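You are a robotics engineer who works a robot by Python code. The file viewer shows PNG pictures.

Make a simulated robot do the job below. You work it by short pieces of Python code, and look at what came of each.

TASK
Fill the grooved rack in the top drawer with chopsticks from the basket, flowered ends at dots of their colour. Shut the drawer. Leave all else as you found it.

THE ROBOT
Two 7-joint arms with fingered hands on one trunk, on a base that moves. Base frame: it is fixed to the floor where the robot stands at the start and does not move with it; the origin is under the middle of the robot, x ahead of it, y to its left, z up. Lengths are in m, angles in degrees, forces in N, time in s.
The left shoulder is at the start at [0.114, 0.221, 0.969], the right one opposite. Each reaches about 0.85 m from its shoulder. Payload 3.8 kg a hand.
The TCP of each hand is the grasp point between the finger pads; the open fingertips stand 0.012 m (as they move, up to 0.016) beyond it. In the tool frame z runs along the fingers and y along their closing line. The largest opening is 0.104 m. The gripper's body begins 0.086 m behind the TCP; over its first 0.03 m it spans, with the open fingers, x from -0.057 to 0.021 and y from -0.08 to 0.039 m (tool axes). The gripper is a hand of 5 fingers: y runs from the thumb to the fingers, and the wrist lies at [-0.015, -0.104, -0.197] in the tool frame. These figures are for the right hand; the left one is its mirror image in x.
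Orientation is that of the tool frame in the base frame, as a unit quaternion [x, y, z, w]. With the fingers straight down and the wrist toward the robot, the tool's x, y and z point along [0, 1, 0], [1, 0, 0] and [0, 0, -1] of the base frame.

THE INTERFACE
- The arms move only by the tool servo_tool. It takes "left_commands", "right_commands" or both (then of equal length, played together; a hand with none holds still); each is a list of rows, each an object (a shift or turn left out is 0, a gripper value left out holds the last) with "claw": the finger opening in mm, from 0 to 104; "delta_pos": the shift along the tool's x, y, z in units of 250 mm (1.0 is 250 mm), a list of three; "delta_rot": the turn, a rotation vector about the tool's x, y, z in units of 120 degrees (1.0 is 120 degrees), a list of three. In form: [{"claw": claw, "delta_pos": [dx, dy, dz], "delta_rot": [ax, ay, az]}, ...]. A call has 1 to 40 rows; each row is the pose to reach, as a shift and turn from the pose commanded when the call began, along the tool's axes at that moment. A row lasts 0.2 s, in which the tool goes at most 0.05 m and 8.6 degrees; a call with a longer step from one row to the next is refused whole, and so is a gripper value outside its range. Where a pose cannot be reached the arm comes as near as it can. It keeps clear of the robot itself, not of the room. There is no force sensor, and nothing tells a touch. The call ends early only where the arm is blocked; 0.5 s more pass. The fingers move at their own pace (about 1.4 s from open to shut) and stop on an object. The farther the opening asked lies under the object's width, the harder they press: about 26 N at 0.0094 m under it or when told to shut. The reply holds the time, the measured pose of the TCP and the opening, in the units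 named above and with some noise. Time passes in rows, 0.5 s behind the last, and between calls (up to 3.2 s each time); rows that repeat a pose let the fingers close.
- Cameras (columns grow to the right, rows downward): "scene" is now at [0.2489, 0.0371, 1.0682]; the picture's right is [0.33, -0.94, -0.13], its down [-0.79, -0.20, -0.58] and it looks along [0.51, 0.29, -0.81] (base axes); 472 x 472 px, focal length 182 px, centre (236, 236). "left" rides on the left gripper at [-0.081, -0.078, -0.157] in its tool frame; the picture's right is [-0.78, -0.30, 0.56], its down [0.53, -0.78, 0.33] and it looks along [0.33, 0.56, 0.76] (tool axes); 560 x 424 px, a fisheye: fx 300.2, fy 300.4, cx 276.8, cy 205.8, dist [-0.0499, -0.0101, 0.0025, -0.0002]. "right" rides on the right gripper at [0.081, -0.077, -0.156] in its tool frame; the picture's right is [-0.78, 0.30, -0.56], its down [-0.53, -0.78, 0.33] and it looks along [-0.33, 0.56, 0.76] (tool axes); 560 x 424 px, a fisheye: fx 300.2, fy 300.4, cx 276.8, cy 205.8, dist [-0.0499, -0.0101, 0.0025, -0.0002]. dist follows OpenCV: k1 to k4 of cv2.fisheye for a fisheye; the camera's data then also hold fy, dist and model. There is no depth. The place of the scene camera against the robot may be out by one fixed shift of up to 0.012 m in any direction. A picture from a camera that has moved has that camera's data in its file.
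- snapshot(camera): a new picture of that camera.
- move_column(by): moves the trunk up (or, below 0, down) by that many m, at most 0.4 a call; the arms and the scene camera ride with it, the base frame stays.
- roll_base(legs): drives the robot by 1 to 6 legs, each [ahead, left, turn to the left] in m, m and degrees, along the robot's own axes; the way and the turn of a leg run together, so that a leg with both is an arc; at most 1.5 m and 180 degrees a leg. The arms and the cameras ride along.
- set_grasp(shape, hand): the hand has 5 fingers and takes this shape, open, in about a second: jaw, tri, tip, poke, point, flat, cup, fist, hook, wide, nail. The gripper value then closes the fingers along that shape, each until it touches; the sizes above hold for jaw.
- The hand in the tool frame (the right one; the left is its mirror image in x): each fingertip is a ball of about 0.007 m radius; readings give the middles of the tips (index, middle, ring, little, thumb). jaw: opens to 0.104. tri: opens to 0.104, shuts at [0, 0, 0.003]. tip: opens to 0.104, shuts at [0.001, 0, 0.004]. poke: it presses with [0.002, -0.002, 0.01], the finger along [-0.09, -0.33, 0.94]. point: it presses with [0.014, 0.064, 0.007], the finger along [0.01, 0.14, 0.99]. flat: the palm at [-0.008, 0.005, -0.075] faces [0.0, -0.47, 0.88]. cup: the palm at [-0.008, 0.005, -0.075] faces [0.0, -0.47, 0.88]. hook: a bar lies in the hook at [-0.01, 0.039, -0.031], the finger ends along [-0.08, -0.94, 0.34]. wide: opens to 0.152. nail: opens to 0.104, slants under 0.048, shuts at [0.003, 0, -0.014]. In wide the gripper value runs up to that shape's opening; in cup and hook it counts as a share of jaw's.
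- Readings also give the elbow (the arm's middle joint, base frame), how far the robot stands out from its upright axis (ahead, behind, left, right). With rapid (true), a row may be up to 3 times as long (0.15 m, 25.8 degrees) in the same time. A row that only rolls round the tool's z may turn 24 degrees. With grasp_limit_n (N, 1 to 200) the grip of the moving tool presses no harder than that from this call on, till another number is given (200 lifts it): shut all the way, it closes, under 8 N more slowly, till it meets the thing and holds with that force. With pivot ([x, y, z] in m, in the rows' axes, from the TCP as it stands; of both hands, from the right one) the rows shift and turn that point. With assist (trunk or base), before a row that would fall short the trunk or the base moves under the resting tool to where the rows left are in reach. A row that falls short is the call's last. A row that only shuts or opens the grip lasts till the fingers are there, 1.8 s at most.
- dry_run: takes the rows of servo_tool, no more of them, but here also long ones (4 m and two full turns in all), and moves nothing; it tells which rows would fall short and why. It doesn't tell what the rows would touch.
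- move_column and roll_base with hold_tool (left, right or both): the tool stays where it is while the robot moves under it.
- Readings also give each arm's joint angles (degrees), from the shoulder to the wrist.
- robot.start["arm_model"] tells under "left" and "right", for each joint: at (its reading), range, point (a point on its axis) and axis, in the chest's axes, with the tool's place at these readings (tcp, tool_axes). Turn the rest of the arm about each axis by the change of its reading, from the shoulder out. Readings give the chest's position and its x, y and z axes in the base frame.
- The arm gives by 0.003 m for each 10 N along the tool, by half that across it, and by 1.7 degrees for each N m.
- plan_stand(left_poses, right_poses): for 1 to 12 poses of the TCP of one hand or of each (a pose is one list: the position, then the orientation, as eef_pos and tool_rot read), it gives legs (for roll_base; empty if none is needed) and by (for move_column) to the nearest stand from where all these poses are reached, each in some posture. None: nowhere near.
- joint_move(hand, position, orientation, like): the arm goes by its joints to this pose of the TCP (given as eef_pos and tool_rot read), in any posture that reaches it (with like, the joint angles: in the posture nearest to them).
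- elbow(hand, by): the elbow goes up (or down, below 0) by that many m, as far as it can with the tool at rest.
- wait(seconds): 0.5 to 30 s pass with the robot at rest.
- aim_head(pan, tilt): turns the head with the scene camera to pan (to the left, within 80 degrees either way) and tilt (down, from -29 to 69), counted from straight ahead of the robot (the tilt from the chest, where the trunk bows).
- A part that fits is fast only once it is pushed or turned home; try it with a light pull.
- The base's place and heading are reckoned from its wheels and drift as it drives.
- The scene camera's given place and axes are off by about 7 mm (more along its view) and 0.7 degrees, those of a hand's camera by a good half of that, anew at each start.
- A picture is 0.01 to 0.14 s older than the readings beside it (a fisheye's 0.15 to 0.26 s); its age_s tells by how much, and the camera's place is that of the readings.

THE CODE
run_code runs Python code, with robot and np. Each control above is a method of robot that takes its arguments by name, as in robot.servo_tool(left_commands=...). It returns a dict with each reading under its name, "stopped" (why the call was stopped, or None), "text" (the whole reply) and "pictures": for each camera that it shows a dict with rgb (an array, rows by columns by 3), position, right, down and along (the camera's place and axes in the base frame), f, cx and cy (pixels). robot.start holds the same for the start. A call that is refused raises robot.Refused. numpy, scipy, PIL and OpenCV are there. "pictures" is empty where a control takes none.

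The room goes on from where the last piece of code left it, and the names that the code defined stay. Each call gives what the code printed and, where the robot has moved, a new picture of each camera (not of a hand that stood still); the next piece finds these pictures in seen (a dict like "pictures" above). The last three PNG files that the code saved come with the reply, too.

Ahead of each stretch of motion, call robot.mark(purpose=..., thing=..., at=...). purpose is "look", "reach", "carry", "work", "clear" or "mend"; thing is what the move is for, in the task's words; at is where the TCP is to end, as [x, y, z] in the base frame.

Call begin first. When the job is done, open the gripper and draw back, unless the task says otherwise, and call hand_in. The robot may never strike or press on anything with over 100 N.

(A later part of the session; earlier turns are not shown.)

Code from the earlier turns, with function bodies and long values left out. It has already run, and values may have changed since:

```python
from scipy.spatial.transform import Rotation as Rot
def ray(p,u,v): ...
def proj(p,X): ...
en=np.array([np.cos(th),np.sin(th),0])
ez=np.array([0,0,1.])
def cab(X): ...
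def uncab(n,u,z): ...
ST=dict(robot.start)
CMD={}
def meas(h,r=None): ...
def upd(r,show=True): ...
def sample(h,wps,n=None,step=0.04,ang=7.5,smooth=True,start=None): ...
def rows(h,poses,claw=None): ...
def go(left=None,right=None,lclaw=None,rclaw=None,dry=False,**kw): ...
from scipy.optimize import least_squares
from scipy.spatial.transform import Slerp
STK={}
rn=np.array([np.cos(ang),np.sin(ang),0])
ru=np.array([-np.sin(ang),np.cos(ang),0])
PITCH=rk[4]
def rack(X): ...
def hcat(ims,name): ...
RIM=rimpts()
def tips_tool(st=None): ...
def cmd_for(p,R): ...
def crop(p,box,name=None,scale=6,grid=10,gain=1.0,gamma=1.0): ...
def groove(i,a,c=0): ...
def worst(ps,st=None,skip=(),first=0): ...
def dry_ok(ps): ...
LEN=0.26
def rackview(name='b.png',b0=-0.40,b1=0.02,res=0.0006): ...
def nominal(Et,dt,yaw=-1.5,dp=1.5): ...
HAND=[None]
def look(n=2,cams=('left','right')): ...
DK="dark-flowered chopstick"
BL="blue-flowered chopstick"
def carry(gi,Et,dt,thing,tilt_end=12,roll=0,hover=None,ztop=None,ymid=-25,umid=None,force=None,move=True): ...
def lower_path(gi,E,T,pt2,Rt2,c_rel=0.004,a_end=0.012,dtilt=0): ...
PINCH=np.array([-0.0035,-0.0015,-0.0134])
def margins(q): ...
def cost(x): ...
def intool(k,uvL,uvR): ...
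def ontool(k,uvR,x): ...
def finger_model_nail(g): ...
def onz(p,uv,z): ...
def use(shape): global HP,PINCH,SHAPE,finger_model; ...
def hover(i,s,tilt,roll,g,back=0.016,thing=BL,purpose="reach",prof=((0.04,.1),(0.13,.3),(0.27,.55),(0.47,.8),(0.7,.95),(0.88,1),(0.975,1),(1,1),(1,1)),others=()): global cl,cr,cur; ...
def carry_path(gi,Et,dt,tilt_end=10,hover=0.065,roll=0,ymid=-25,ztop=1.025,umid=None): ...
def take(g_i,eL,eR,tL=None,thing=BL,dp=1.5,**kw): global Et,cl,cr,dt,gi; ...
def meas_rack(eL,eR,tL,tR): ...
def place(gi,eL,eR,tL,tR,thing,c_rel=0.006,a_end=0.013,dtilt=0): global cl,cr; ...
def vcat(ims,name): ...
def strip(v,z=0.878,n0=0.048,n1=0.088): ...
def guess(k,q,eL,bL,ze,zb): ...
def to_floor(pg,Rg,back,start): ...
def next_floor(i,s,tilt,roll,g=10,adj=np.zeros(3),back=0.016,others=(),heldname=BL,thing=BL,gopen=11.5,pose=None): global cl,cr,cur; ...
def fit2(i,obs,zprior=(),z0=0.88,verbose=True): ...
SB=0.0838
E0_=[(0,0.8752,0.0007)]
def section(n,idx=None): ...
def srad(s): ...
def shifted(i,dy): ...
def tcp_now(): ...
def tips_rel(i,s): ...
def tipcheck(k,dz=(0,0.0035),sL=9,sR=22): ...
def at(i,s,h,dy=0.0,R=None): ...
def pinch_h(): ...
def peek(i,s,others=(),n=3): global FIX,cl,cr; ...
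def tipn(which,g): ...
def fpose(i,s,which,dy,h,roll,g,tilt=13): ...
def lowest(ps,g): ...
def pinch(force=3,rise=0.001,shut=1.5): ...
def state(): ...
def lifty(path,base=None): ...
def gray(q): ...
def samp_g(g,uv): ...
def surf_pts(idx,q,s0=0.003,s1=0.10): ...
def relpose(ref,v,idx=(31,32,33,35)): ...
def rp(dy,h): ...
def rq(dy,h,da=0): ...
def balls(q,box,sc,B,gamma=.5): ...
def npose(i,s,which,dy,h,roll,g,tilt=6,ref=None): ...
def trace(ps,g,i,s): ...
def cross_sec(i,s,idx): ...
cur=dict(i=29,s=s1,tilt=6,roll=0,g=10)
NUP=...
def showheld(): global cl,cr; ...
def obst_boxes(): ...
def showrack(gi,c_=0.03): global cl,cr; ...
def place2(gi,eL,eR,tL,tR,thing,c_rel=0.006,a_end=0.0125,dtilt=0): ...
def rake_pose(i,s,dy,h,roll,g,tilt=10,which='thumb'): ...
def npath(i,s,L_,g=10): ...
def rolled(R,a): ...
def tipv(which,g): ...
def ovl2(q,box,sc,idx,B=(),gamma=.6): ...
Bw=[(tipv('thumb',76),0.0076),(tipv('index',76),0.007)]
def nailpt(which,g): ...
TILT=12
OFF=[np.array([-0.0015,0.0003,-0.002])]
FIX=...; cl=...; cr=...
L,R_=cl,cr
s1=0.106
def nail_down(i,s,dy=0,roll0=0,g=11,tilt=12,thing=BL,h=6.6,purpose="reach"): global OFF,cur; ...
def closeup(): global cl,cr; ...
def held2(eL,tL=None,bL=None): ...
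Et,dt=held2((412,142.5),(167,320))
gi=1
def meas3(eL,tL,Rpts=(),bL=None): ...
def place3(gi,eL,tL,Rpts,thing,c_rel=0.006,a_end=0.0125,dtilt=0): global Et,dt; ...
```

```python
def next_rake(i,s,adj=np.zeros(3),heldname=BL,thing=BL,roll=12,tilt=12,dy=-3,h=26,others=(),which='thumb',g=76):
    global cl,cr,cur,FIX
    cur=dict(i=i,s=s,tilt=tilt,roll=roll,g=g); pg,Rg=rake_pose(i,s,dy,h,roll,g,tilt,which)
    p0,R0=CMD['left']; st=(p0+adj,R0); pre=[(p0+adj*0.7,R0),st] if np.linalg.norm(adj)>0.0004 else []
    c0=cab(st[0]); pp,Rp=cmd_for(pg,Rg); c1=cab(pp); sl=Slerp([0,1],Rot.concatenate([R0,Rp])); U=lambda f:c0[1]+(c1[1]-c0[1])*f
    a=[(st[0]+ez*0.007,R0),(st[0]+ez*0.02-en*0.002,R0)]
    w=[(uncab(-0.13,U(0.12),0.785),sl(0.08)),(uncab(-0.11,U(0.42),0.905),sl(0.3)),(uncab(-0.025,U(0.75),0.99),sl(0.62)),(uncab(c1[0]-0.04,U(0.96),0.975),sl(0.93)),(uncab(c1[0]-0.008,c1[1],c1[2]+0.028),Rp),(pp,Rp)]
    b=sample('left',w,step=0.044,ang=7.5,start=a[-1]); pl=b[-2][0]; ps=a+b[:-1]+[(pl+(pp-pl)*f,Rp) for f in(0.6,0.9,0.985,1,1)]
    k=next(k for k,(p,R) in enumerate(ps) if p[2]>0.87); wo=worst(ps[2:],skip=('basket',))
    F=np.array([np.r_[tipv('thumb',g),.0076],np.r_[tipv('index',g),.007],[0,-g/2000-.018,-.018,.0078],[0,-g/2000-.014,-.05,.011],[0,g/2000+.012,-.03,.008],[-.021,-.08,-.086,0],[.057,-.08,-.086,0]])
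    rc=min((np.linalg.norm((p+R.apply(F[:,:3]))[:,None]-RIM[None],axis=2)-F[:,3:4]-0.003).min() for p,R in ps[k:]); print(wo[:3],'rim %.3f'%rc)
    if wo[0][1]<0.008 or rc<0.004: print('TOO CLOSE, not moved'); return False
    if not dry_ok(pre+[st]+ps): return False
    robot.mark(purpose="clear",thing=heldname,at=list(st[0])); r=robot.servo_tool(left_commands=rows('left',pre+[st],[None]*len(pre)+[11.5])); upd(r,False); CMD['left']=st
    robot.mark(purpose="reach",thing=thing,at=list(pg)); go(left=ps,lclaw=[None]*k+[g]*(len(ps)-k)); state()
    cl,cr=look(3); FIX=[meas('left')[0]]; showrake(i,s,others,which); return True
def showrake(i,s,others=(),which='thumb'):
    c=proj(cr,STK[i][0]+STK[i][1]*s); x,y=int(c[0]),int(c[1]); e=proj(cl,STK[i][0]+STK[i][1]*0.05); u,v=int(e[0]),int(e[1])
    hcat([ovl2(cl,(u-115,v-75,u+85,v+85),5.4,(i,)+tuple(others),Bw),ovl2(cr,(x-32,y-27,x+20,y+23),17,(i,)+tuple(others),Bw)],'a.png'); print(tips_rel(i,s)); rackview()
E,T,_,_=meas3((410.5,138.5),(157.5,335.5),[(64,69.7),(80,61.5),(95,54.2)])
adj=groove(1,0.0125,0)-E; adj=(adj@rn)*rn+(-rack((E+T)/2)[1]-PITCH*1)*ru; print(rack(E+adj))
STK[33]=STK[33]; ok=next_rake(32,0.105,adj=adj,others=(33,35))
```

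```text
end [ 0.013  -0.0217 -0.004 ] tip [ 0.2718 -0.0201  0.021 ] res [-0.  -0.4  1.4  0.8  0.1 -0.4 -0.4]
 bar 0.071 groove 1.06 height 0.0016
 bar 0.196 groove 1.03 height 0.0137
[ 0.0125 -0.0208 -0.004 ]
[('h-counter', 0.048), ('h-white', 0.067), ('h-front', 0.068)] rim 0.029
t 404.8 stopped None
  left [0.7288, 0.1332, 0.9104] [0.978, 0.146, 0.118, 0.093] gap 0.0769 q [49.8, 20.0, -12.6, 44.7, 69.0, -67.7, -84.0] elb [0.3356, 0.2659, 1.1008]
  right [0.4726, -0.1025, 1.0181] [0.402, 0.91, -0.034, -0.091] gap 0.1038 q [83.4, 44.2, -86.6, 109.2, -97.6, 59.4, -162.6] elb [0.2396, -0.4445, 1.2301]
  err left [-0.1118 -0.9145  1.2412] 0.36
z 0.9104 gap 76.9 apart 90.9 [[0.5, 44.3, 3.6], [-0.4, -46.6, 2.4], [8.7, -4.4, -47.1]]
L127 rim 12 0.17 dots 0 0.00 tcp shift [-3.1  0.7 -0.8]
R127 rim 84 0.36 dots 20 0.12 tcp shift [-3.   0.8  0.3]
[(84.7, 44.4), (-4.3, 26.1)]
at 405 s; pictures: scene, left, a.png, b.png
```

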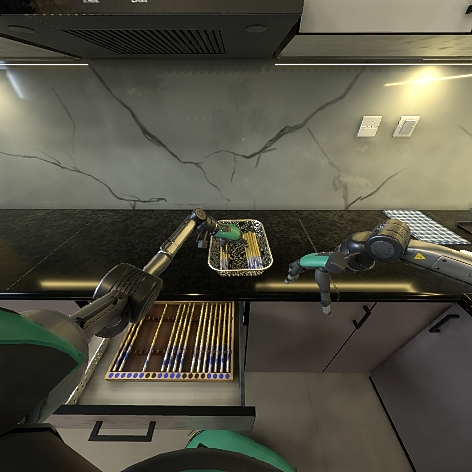

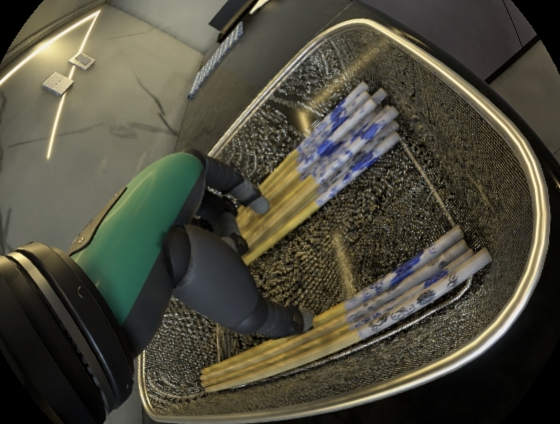

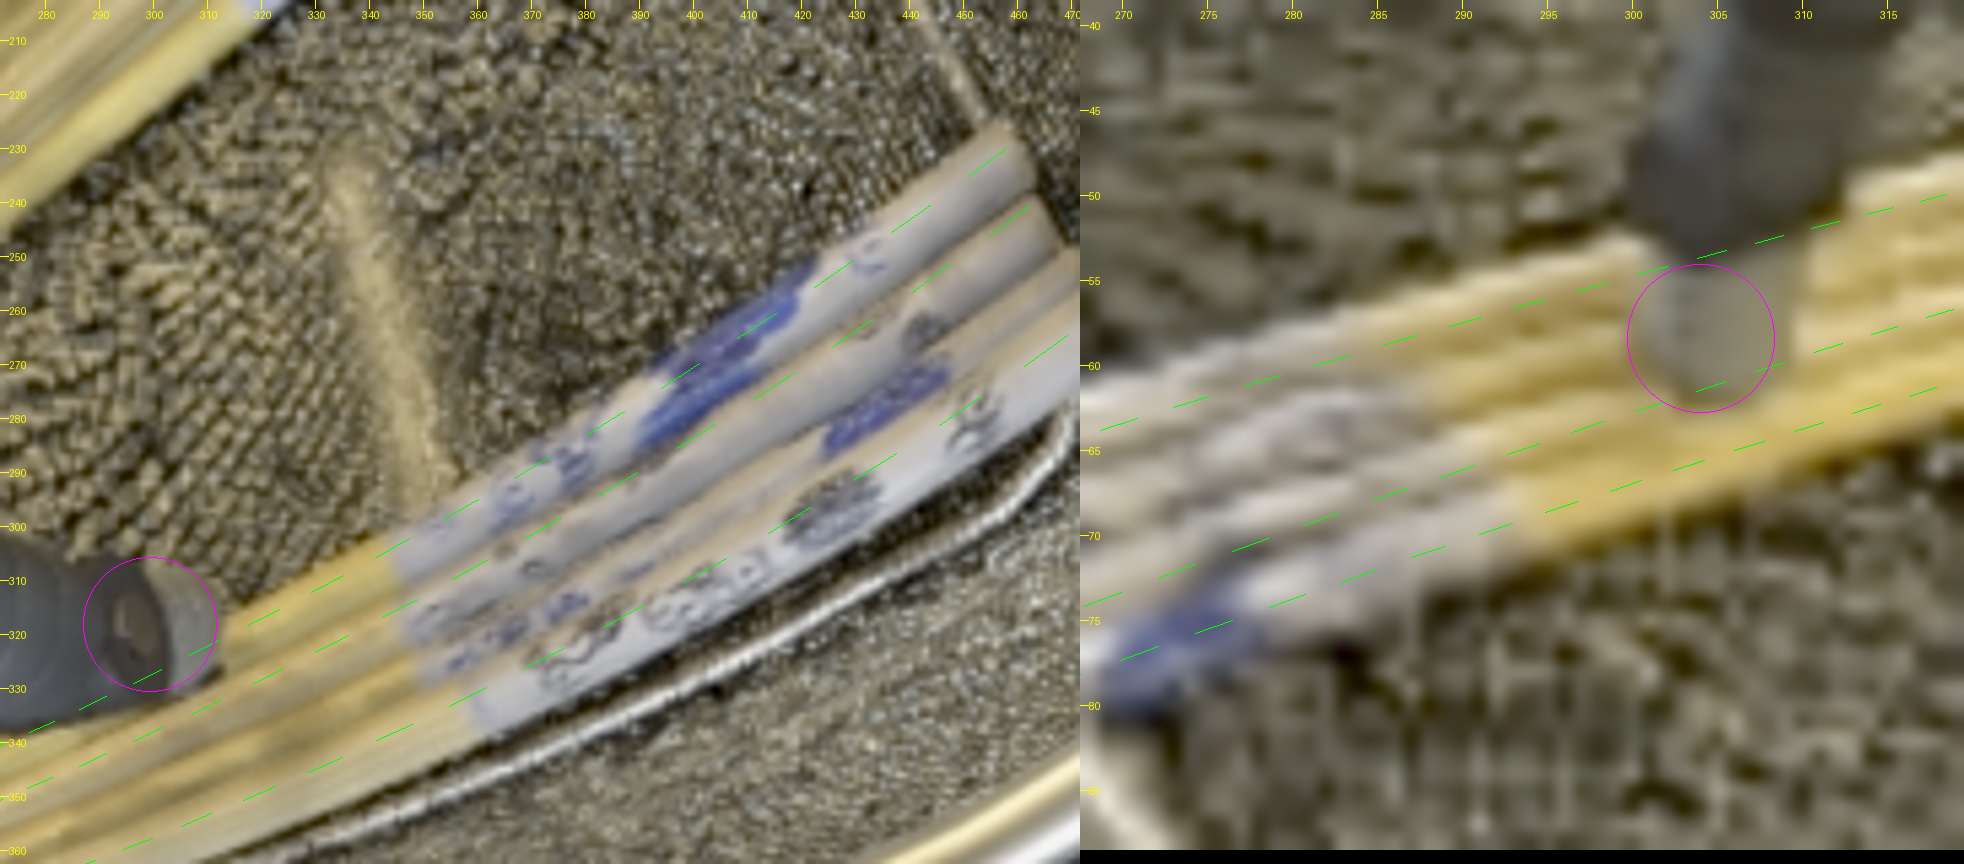

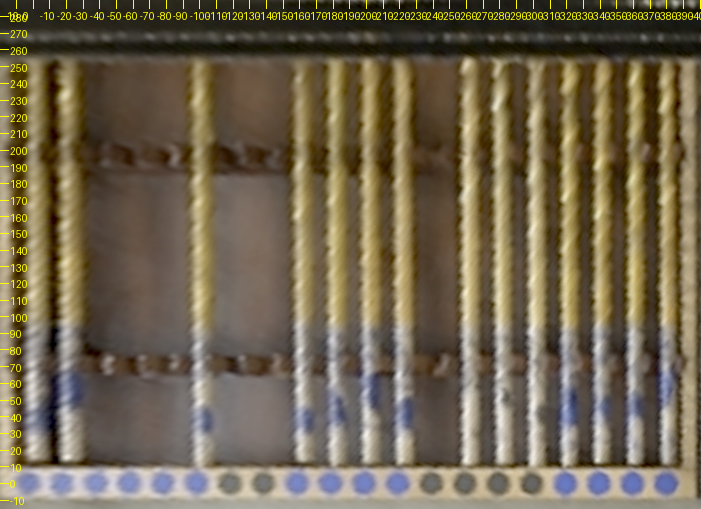

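```python
def rake(i,s,ht,off=0.0,push=29,sgn=1,which='thumb',r0=12,r1=20,thing=BL,mid=None,yaw=2):
    global OFF,cl,cr,FIX,TILT
    OFF=[CMD['left'][0]-meas('left')[0]]; TILT=12; c=0 if which=='thumb' else -0.8
    L_=[(-3,ht+14.5+c,r0),(-3,ht+10+c,r0),(-2.5,ht+8+c,r0),(3,ht+8.5+c,r0),(9,ht+8.3+c,r0),(14.5,ht+7.7+c,r0),(16,ht+14+c,r0),(8,ht+16.5+c,r0),(-0.5,ht+14.5+c,r0),(-1.5,ht+9.5+c,r0),(0.5,12.5,r0),(7,11,r0+(r1-r0)*.25),(17,10.7,r0+(r1-r0)*.6),(push-2,10.7,r1),(push,12,r1),(push-1,19,r1)]
    ps=npath(i,s,[(which,sgn*dy+off,h,ro) for dy,h,ro in L_],76); n1=len(ps); p,R=ps[-1]
    fin=npose(i,s,'mid',(mid or sgn*(push+10.5))+off,23,0,11,tilt=12); fin=(fin[0],Rot.from_rotvec(ez*np.radians(sgn*yaw))*fin[1]); sl=Slerp([0,1],Rot.concatenate([R,fin[1]]))
    ps+=[(p+(fin[0]-p)*np.array([a,a,b]),sl(c)) for a,b,c in[(0.15,-0.05,0.1),(0.4,0,0.3),(0.7,0.15,0.6),(0.9,0.45,0.85),(1,0.75,1),(1,0.95,1),(1,1,1),(1,1,1)]]
    if not dry_ok(ps): return
    robot.mark(purpose="reach",thing=thing,at=list(ps[-1][0])); go(left=ps,lclaw=[None]*(n1-1)+[11]*(len(ps)-n1+1)); state(); cl,cr=look(3); FIX=[meas('left')[0]]
    hcat([crop(cl,(150,90,470,380),None,3.3,10,gamma=.6),crop(cr,(270,40,370,125),None,9,5,gamma=.6)],'a.png')
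rake(32,0.105,6.5,off=-1.5,push=30)
```

```text
t 410.1 stopped None
  left [0.7378, 0.1355, 0.8808] [0.982, 0.156, 0.109, -0.017] gap 0.0113 q [55.1, 17.2, -19.8, 37.6, 58.2, -64.4, -78.5] elb [0.3507, 0.2482, 1.1182]
  right [0.4726, -0.1025, 1.0181] [0.402, 0.91, -0.034, -0.091] gap 0.1038 q [83.4, 44.2, -86.6, 109.2, -97.6, 59.4, -162.6] elb [0.2396, -0.4445, 1.2301]
  err left [ 1.8097 -1.9409  0.302 ] 0.17
z 0.8808 gap 11.3 apart 24.7 [[-3.0, 11.9, -13.9], [-2.9, -12.7, -15.8], [9.0, -3.8, -47.9]]
L128 rim 1 0.00 dots 0 0.00 tcp shift [0. 0. 0.]
R128 rim 90 0.37 dots 20 0.12 tcp shift [-3.   0.9  0.3]
at 410 s; pictures: scene, left, a.png
```

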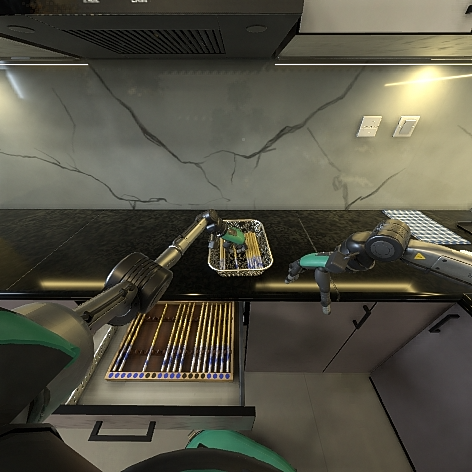

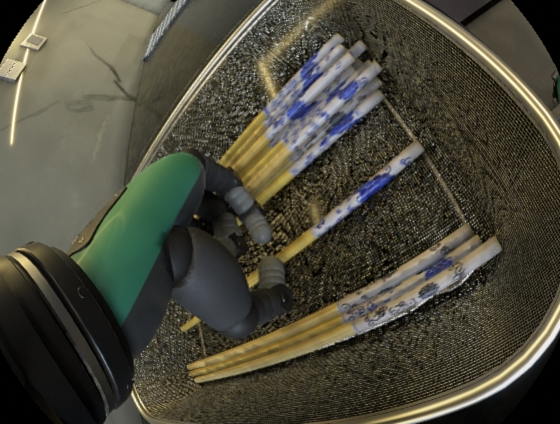

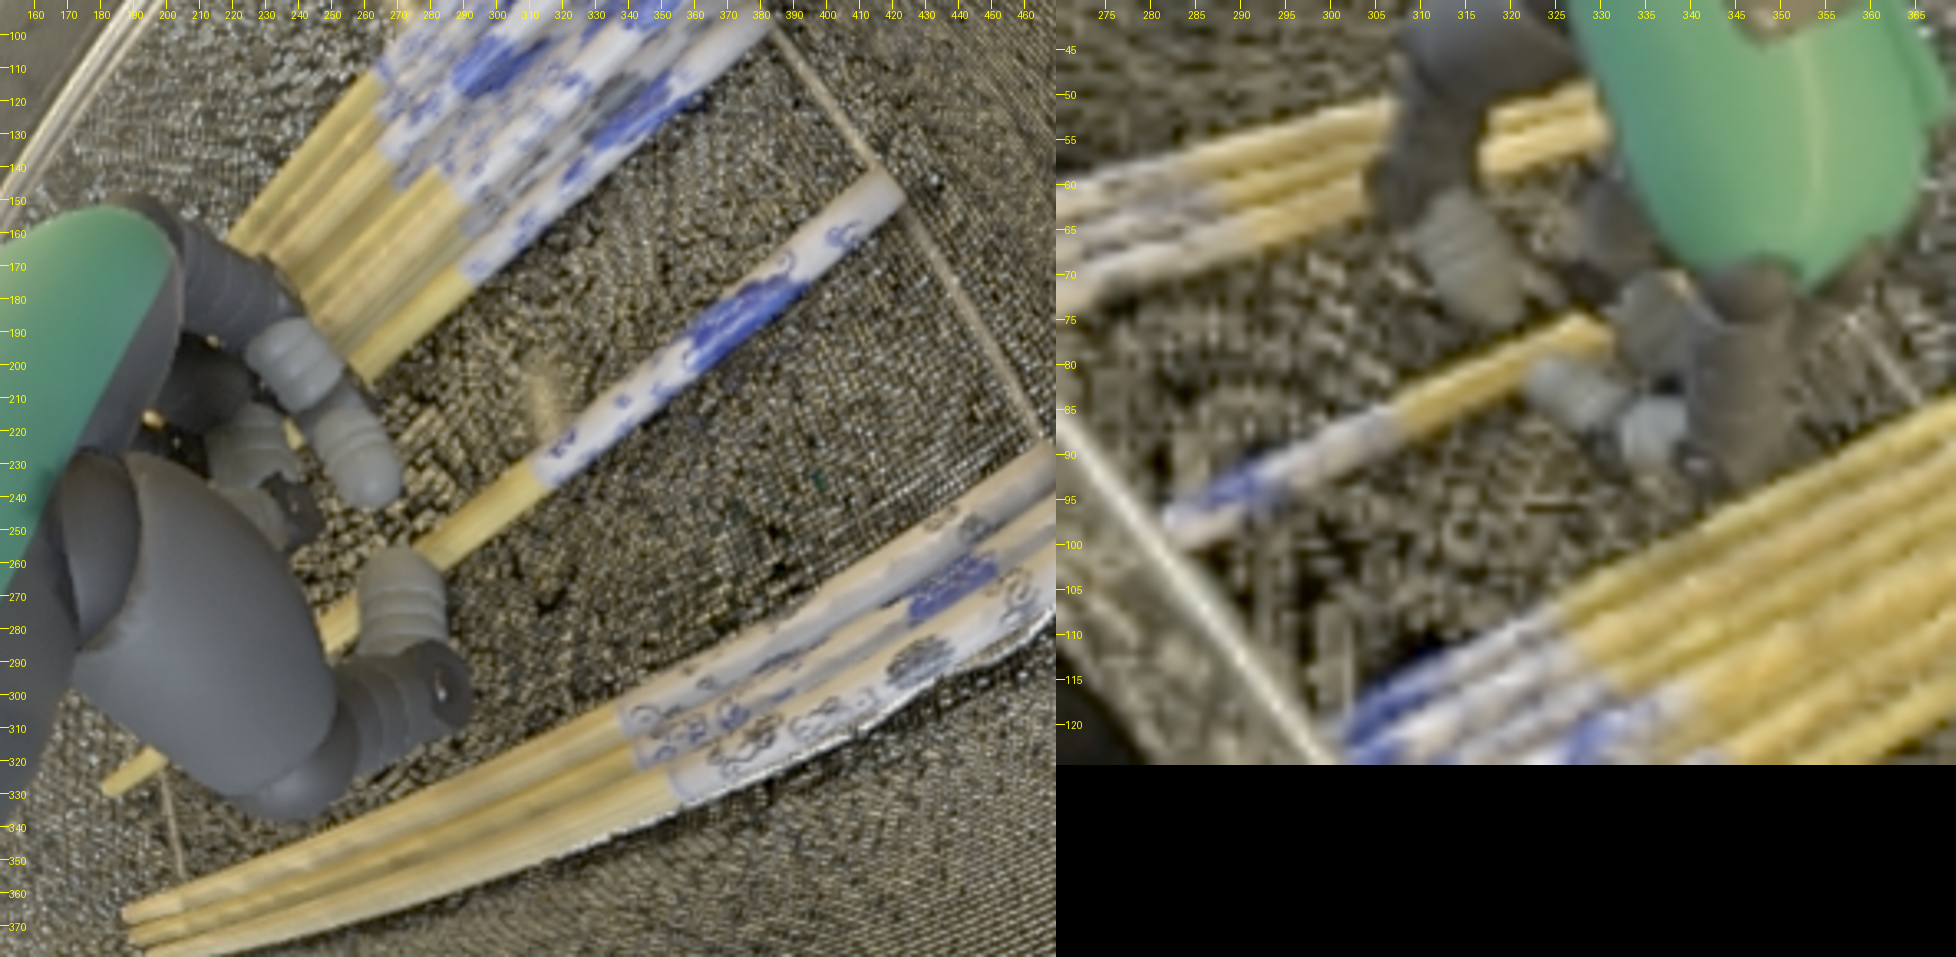

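```python
L,R_=cl,cr
fit2(32,[(L,420.7,145,0),(L,312.5,232.5,SB),(R_,307.3,86.7,SB),(L,181,329.5,LEN),(L,284,255,None)],E0_+[(0.1,0.8768,0.001)])
fit2(33,[(L,338,308.5,SB),(L,187.5,366,LEN),(R_,290.7,65.3,SB),(L,420,265,None)],E0_+[(0.1,0.8775,0.001)])
s1=0.099; cross_sec(32,s1,[33,32,30]); print(tips_rel(32,s1))
def pick(i,s,thing=BL,**kw):
    if nail_down(i,s,thing=thing,**kw):
        robot.mark(purpose="carry",thing=thing,at=list(meas('left')[0]+ez*0.09)); go(left=lifty(NUP)); state(); showheld()
    else: closeup()
pick(32,s1)
```

```text
32 E [ 0.0656 -0.2907  0.874 ] band [ 0.1488 -0.2806  0.8762] tip [ 0.3236 -0.2593  0.8809] yaw 6.9 chi 2.0
33 E [ 0.0627 -0.2357  0.8749] band [ 0.1464 -0.2307  0.8771] tip [ 0.3222 -0.2204  0.8816] yaw 3.4 chi 0.8
33: -49.0/6.4  32: 0.0/5.6  30: 49.7/6.9
[(13.8, 24.6), (-10.8, 26.5)]
  ip -36.0/12.7  thumb -13.0/ 7.3  index  13.0/ 6.0  dip  30.0/ 8.6
t 412.3 stopped None
  left [0.7289, 0.1339, 0.8654] [0.981, 0.16, 0.104, -0.016] gap 0.0059 q [52.5, 17.3, -19.6, 39.1, 58.2, -63.3, -78.0] elb [0.3425, 0.2502, 1.1064]
  right [0.4725, -0.1026, 1.0181] [0.402, 0.91, -0.034, -0.091] gap 0.1038 q [83.4, 44.2, -86.6, 109.2, -97.6, 59.4, -162.6] elb [0.2396, -0.4445, 1.2301]
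  err left [ 2.3235 -1.857   2.8054] 0.13
z 0.8654 gap 5.9 apart 21.3 [[-4.2, 9.5, -14.2], [-2.5, -11.6, -16.1], [9.1, -4.8, -49.7]]
t 414.3 stopped None
  left [0.7099, 0.1424, 0.9552] [0.981, 0.161, 0.104, -0.017] gap 0.0042 q [49.0, 23.8, -18.5, 61.7, 57.2, -75.2, -64.2] elb [0.3308, 0.2829, 1.1007]
  right [0.4725, -0.1025, 1.0181] [0.402, 0.91, -0.034, -0.091] gap 0.1038 q [83.4, 44.2, -86.6, 109.2, -97.6, 59.4, -162.6] elb [0.2396, -0.4445, 1.2301]
  err left [-0.1331  0.9583  0.6054] 0.21
z 0.9552 gap 4.2 apart 18.0 [[-3.7, 8.3, -13.3], [-2.9, -9.6, -14.9], [8.7, -3.3, -56.9]]
L129 rim 86 0.13 dots 0 0.00 tcp shift [-1.2  0.2 -0.9]
R129 rim 81 0.39 dots 20 0.11 tcp shift [-3.   0.8  0.4]
at 414 s; pictures: scene, left, a.png
```

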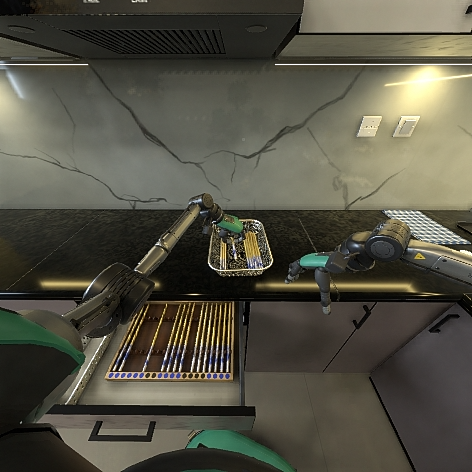

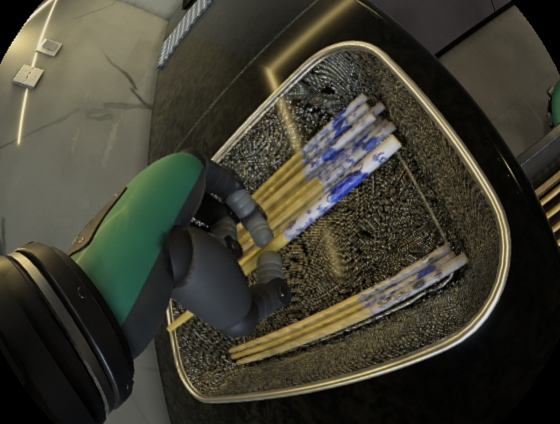

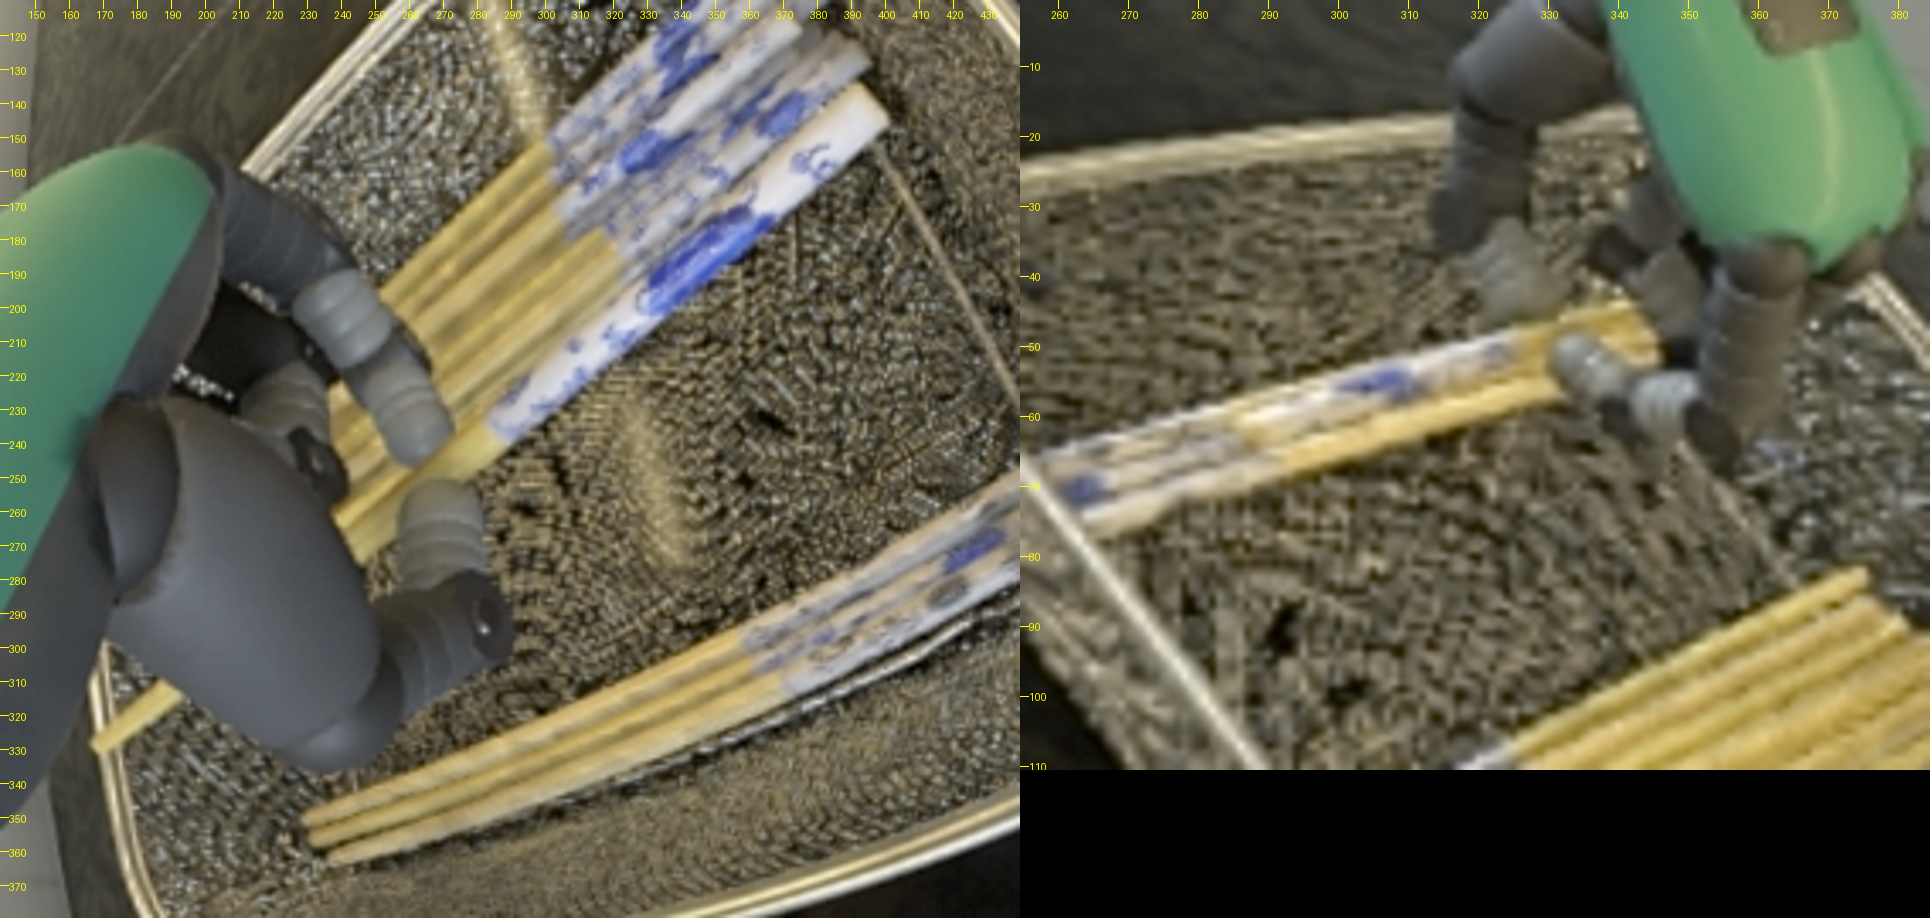

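```python
Et,dt=held2((397,138.7),(167,329)); del STK[32]; gi=2; LA=cl
if carry(gi,*nominal(Et,dt,yaw=np.degrees(np.arctan2(dt[1],dt[0]))*0.5,dp=-1.5),BL,tilt_end=10,roll=-2,ymid=34): state(); showrack(gi)
```

```text
s 0.1008 yaw -0.2 pitch 12.4 pin [-0.003  -0.0014 -0.0124] end in R [286.8797  61.2339]
hover 0.035 ztop 0.984 [('s-counter', 0.018), ('s-front', 0.02), ('h-counter', 0.029), ('h-basket', 0.041)]
t 419.1 stopped None
  left [0.4, 0.439, 0.7129] [0.992, 0.097, 0.082, -0.026] gap 0.0041 q [-12.7, 35.5, 23.3, 68.8, 77.7, -75.9, -117.0] elb [0.091, 0.389, 1.0367]
  right [0.4726, -0.1025, 1.0181] [0.402, 0.91, -0.034, -0.091] gap 0.1038 q [83.4, 44.2, -86.6, 109.2, -97.6, 59.4, -162.6] elb [0.2396, -0.4445, 1.2301]
  err left [ 0.3336  0.9034 -0.9079] 0.36
[[-0.0037  0.0083 -0.0133]
 [-0.0029 -0.0096 -0.0149]]
z 0.7129 gap 4.1 apart 18.0 [[-3.7, 8.3, -13.3], [-2.9, -9.6, -14.9], [8.7, -3.3, -56.9]]
L130 rim 0 0.00 dots 16 0.03 tcp shift [ 0.  -1.6  1.3]
R130 rim 103 0.36 dots 20 0.11 tcp shift [-3.   0.8  0.4]
expect end [397.  138.7] [61.7563 61.6969] far [190.6302 310.7612] [152.1869  32.7373]
at 419 s; pictures: scene, left, a.png
```

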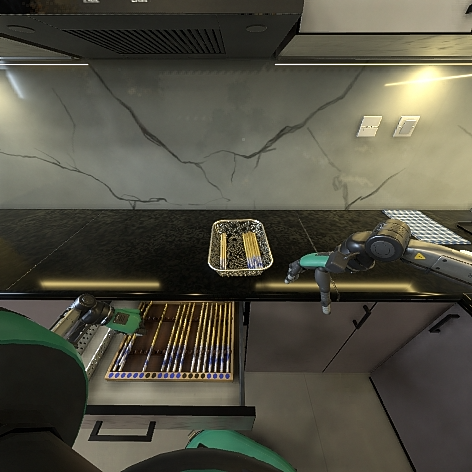

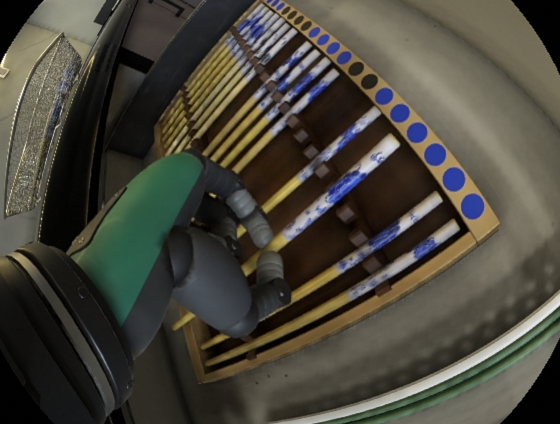

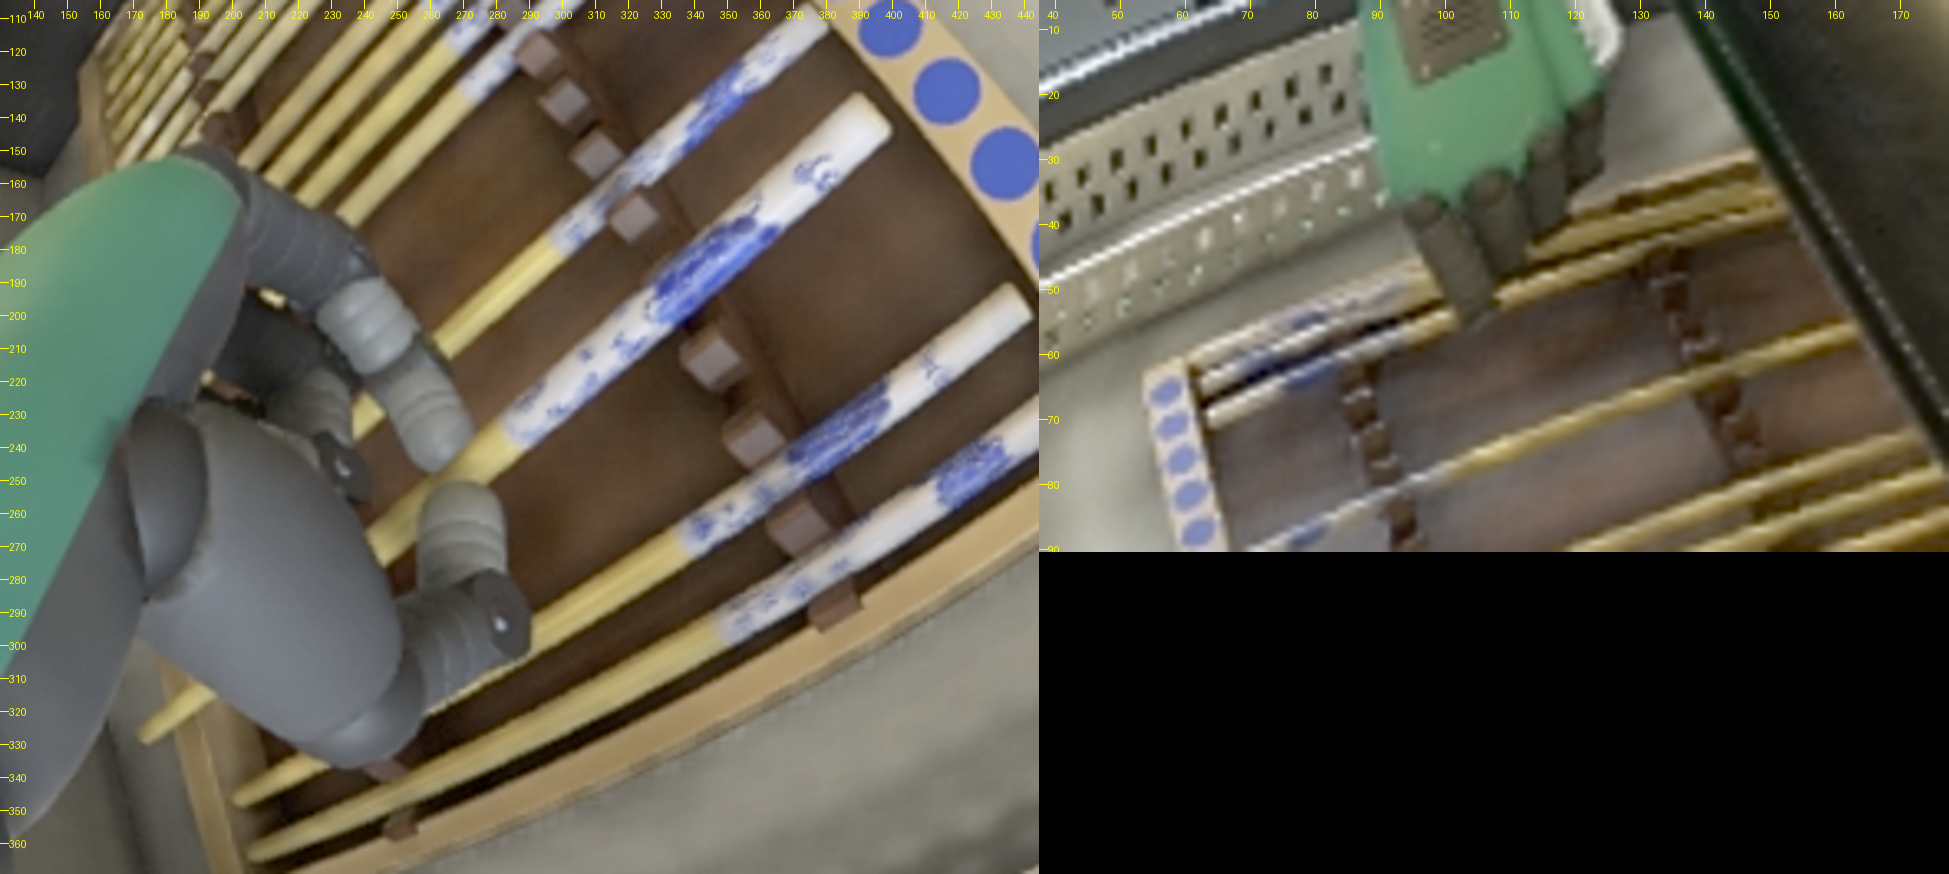

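```python
import inspect
place3(2,(396,138),(172.5,328),[(62,61.5),(78,54.7),(96,47.7),(135,35.5)],BL,c_rel=0.0055)
```

```text
end [ 0.013  -0.039   0.0454] tip [ 0.2712 -0.0416  0.024 ] res [-1.3  0.   0.   0.2 -2.3 -0.5  1.7  5.3]
 bar 0.071 groove 1.98 height 0.0406
 bar 0.196 groove 2.04 height 0.0302
s 0.1005 dyaw 0.6 shift [-0.0005 -0.0001 -0.0316] slope 4.7 pin [-0.0035 -0.0018 -0.0121]
[('h-counter', 0.029), ('h-white', 0.053)]
t 421.0 stopped None
  left [0.4007, 0.438, 0.6837] [0.991, 0.102, 0.084, -0.027] gap 0.0041 q [-8.6, 34.2, 20.9, 61.0, 76.9, -73.4, -121.6] elb [0.1067, 0.3782, 1.0273]
  right [0.4725, -0.1025, 1.0182] [0.402, 0.91, -0.034, -0.091] gap 0.1038 q [83.4, 44.2, -86.6, 109.2, -97.6, 59.4, -162.6] elb [0.2396, -0.4445, 1.2301]
  err left [ 1.4801 -0.0068  1.4836] 0.19
z 0.6837 gap 4.1 apart 18.0 [[-3.7, 8.3, -13.3], [-2.9, -9.6, -14.9], [8.7, -3.3, -56.9]]
L131 rim 0 0.00 dots 12 0.05 tcp shift [0.5 1.1 1.3]
R131 rim 104 0.38 dots 20 0.11 tcp shift [-3.   0.9  0.3]
expect end [396. 138.] [63.3902 69.809 ] far [194.6988 310.3926] [150.3675  42.8251]
at 421 s; pictures: scene, left, a.png
```

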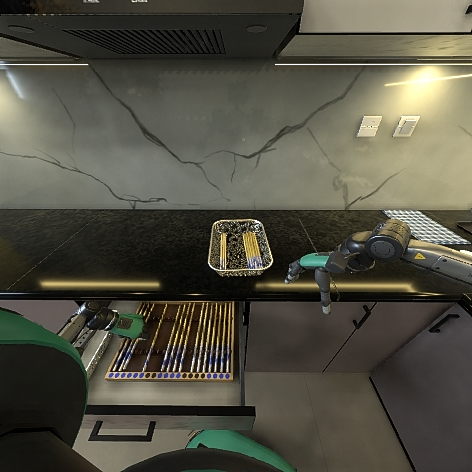

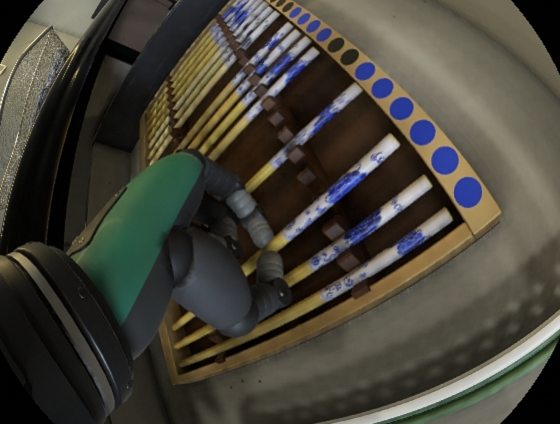

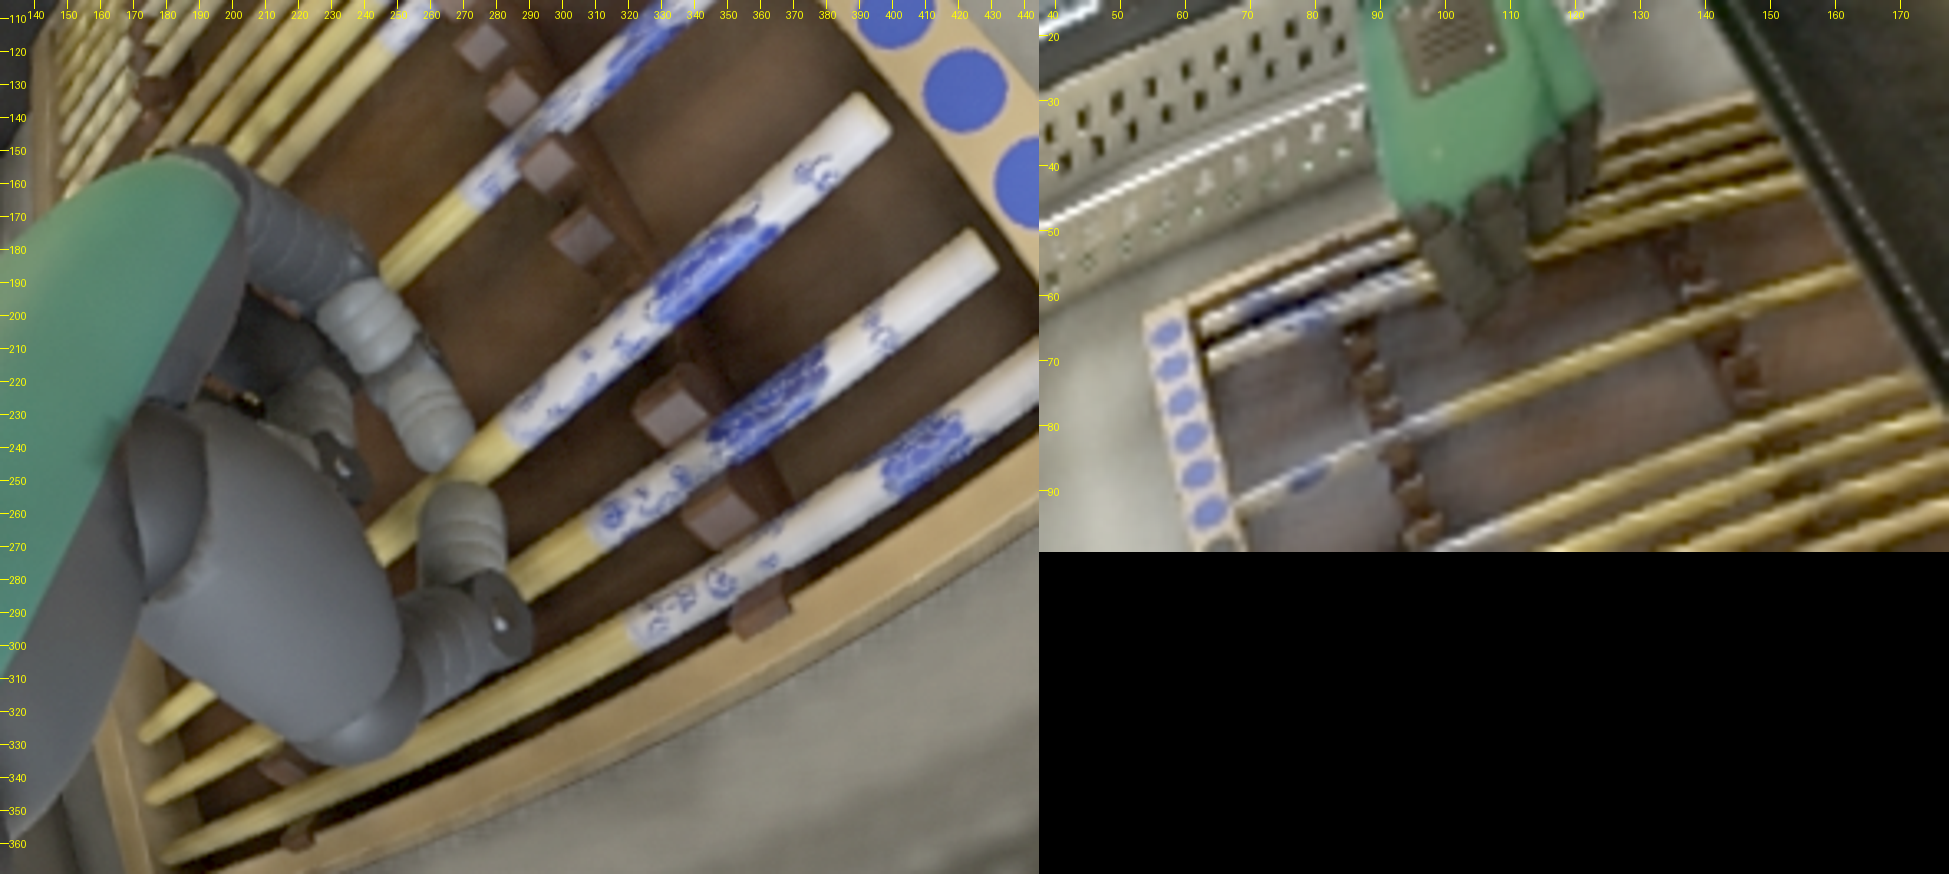

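```python
E,T,_,_=meas3((394.5,138),(172.5,328),[(63,70.5),(78,64),(96,57.3),(135,46)])
adj=groove(gi,0.0125,0)-E; adj=(adj@rn)*rn+(-rack((E+T)/2)[1]-PITCH*gi)*ru
print(adj)
for i in STK: print(i,np.round(cab(STK[i][0]),4),np.round(cab(STK[i][0]+STK[i][1]*0.105),4),np.round(cab(STK[i][0]+STK[i][1]*LEN),4))
```

```text
end [ 0.0139 -0.0393  0.0142] tip [ 0.2726 -0.0397 -0.0076] res [-0.4  0.  -0.1  0.  -1.4  0.2  1.2  1.4]
 bar 0.071 groove 1.96 height 0.0094
 bar 0.196 groove 1.97 height -0.0011
[-0.0012 -0.0009 -0.    ]
30 [ 0.0682 -0.3376  0.875 ] [ 0.1727 -0.3278  0.878 ] [ 0.3269 -0.3133  0.8824]
33 [ 0.0627 -0.2357  0.8749] [ 0.1675 -0.2295  0.8776] [ 0.3222 -0.2204  0.8816]
34 [ 0.0629 -0.2317  0.8759] [ 0.1675 -0.2234  0.8782] [ 0.322  -0.2112  0.8817]
35 [ 0.0549 -0.2245  0.8814] [ 0.1596 -0.2167  0.8813] [ 0.3142 -0.2051  0.8813]
23 [ 0.0641 -0.346   0.8769] [ 0.1687 -0.3368  0.8777] [ 0.3231 -0.3232  0.8789]
22 [ 0.0575 -0.3504  0.8851] [ 0.162  -0.3399  0.8847] [ 0.3162 -0.3244  0.8841]
20 [ 0.0671 -0.364   0.8926] [ 0.1719 -0.3569  0.892 ] [ 0.3265 -0.3465  0.891 ]
at 421 s; pictures: none, as the robot has not moved
```

```python
next_rake(33,0.105,adj=adj,heldname=BL,thing=DK,others=(34,35))
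```

```text
[('h-counter', 0.049), ('h-front', 0.063), ('h-white', 0.083)] rim 0.024
t 427.3 stopped None
  left [0.7264, 0.144, 0.9088] [0.979, 0.142, 0.117, 0.093] gap 0.0779 q [50.1, 20.8, -12.1, 43.9, 69.6, -68.9, -85.4] elb [0.3381, 0.2688, 1.1009]
  right [0.4725, -0.1025, 1.0181] [0.402, 0.91, -0.034, -0.091] gap 0.1038 q [83.4, 44.2, -86.6, 109.2, -97.6, 59.4, -162.6] elb [0.2396, -0.4445, 1.2301]
  err left [ 0.4795  1.0021 -0.3845] 0.25
z 0.9088 gap 77.9 apart 90.9 [[0.2, 45.3, 4.2], [-0.9, -45.6, 2.7], [8.7, -3.5, -49.0]]
L132 rim 29 0.13 dots 0 0.00 tcp shift [-1.8  0.6 -1.3]
R132 rim 83 0.35 dots 20 0.13 tcp shift [-3.   0.8  0.3]
[(85.6, 44.2), (-3.6, 26.6)]
at 427 s; pictures: scene, left, a.png, b.png
```

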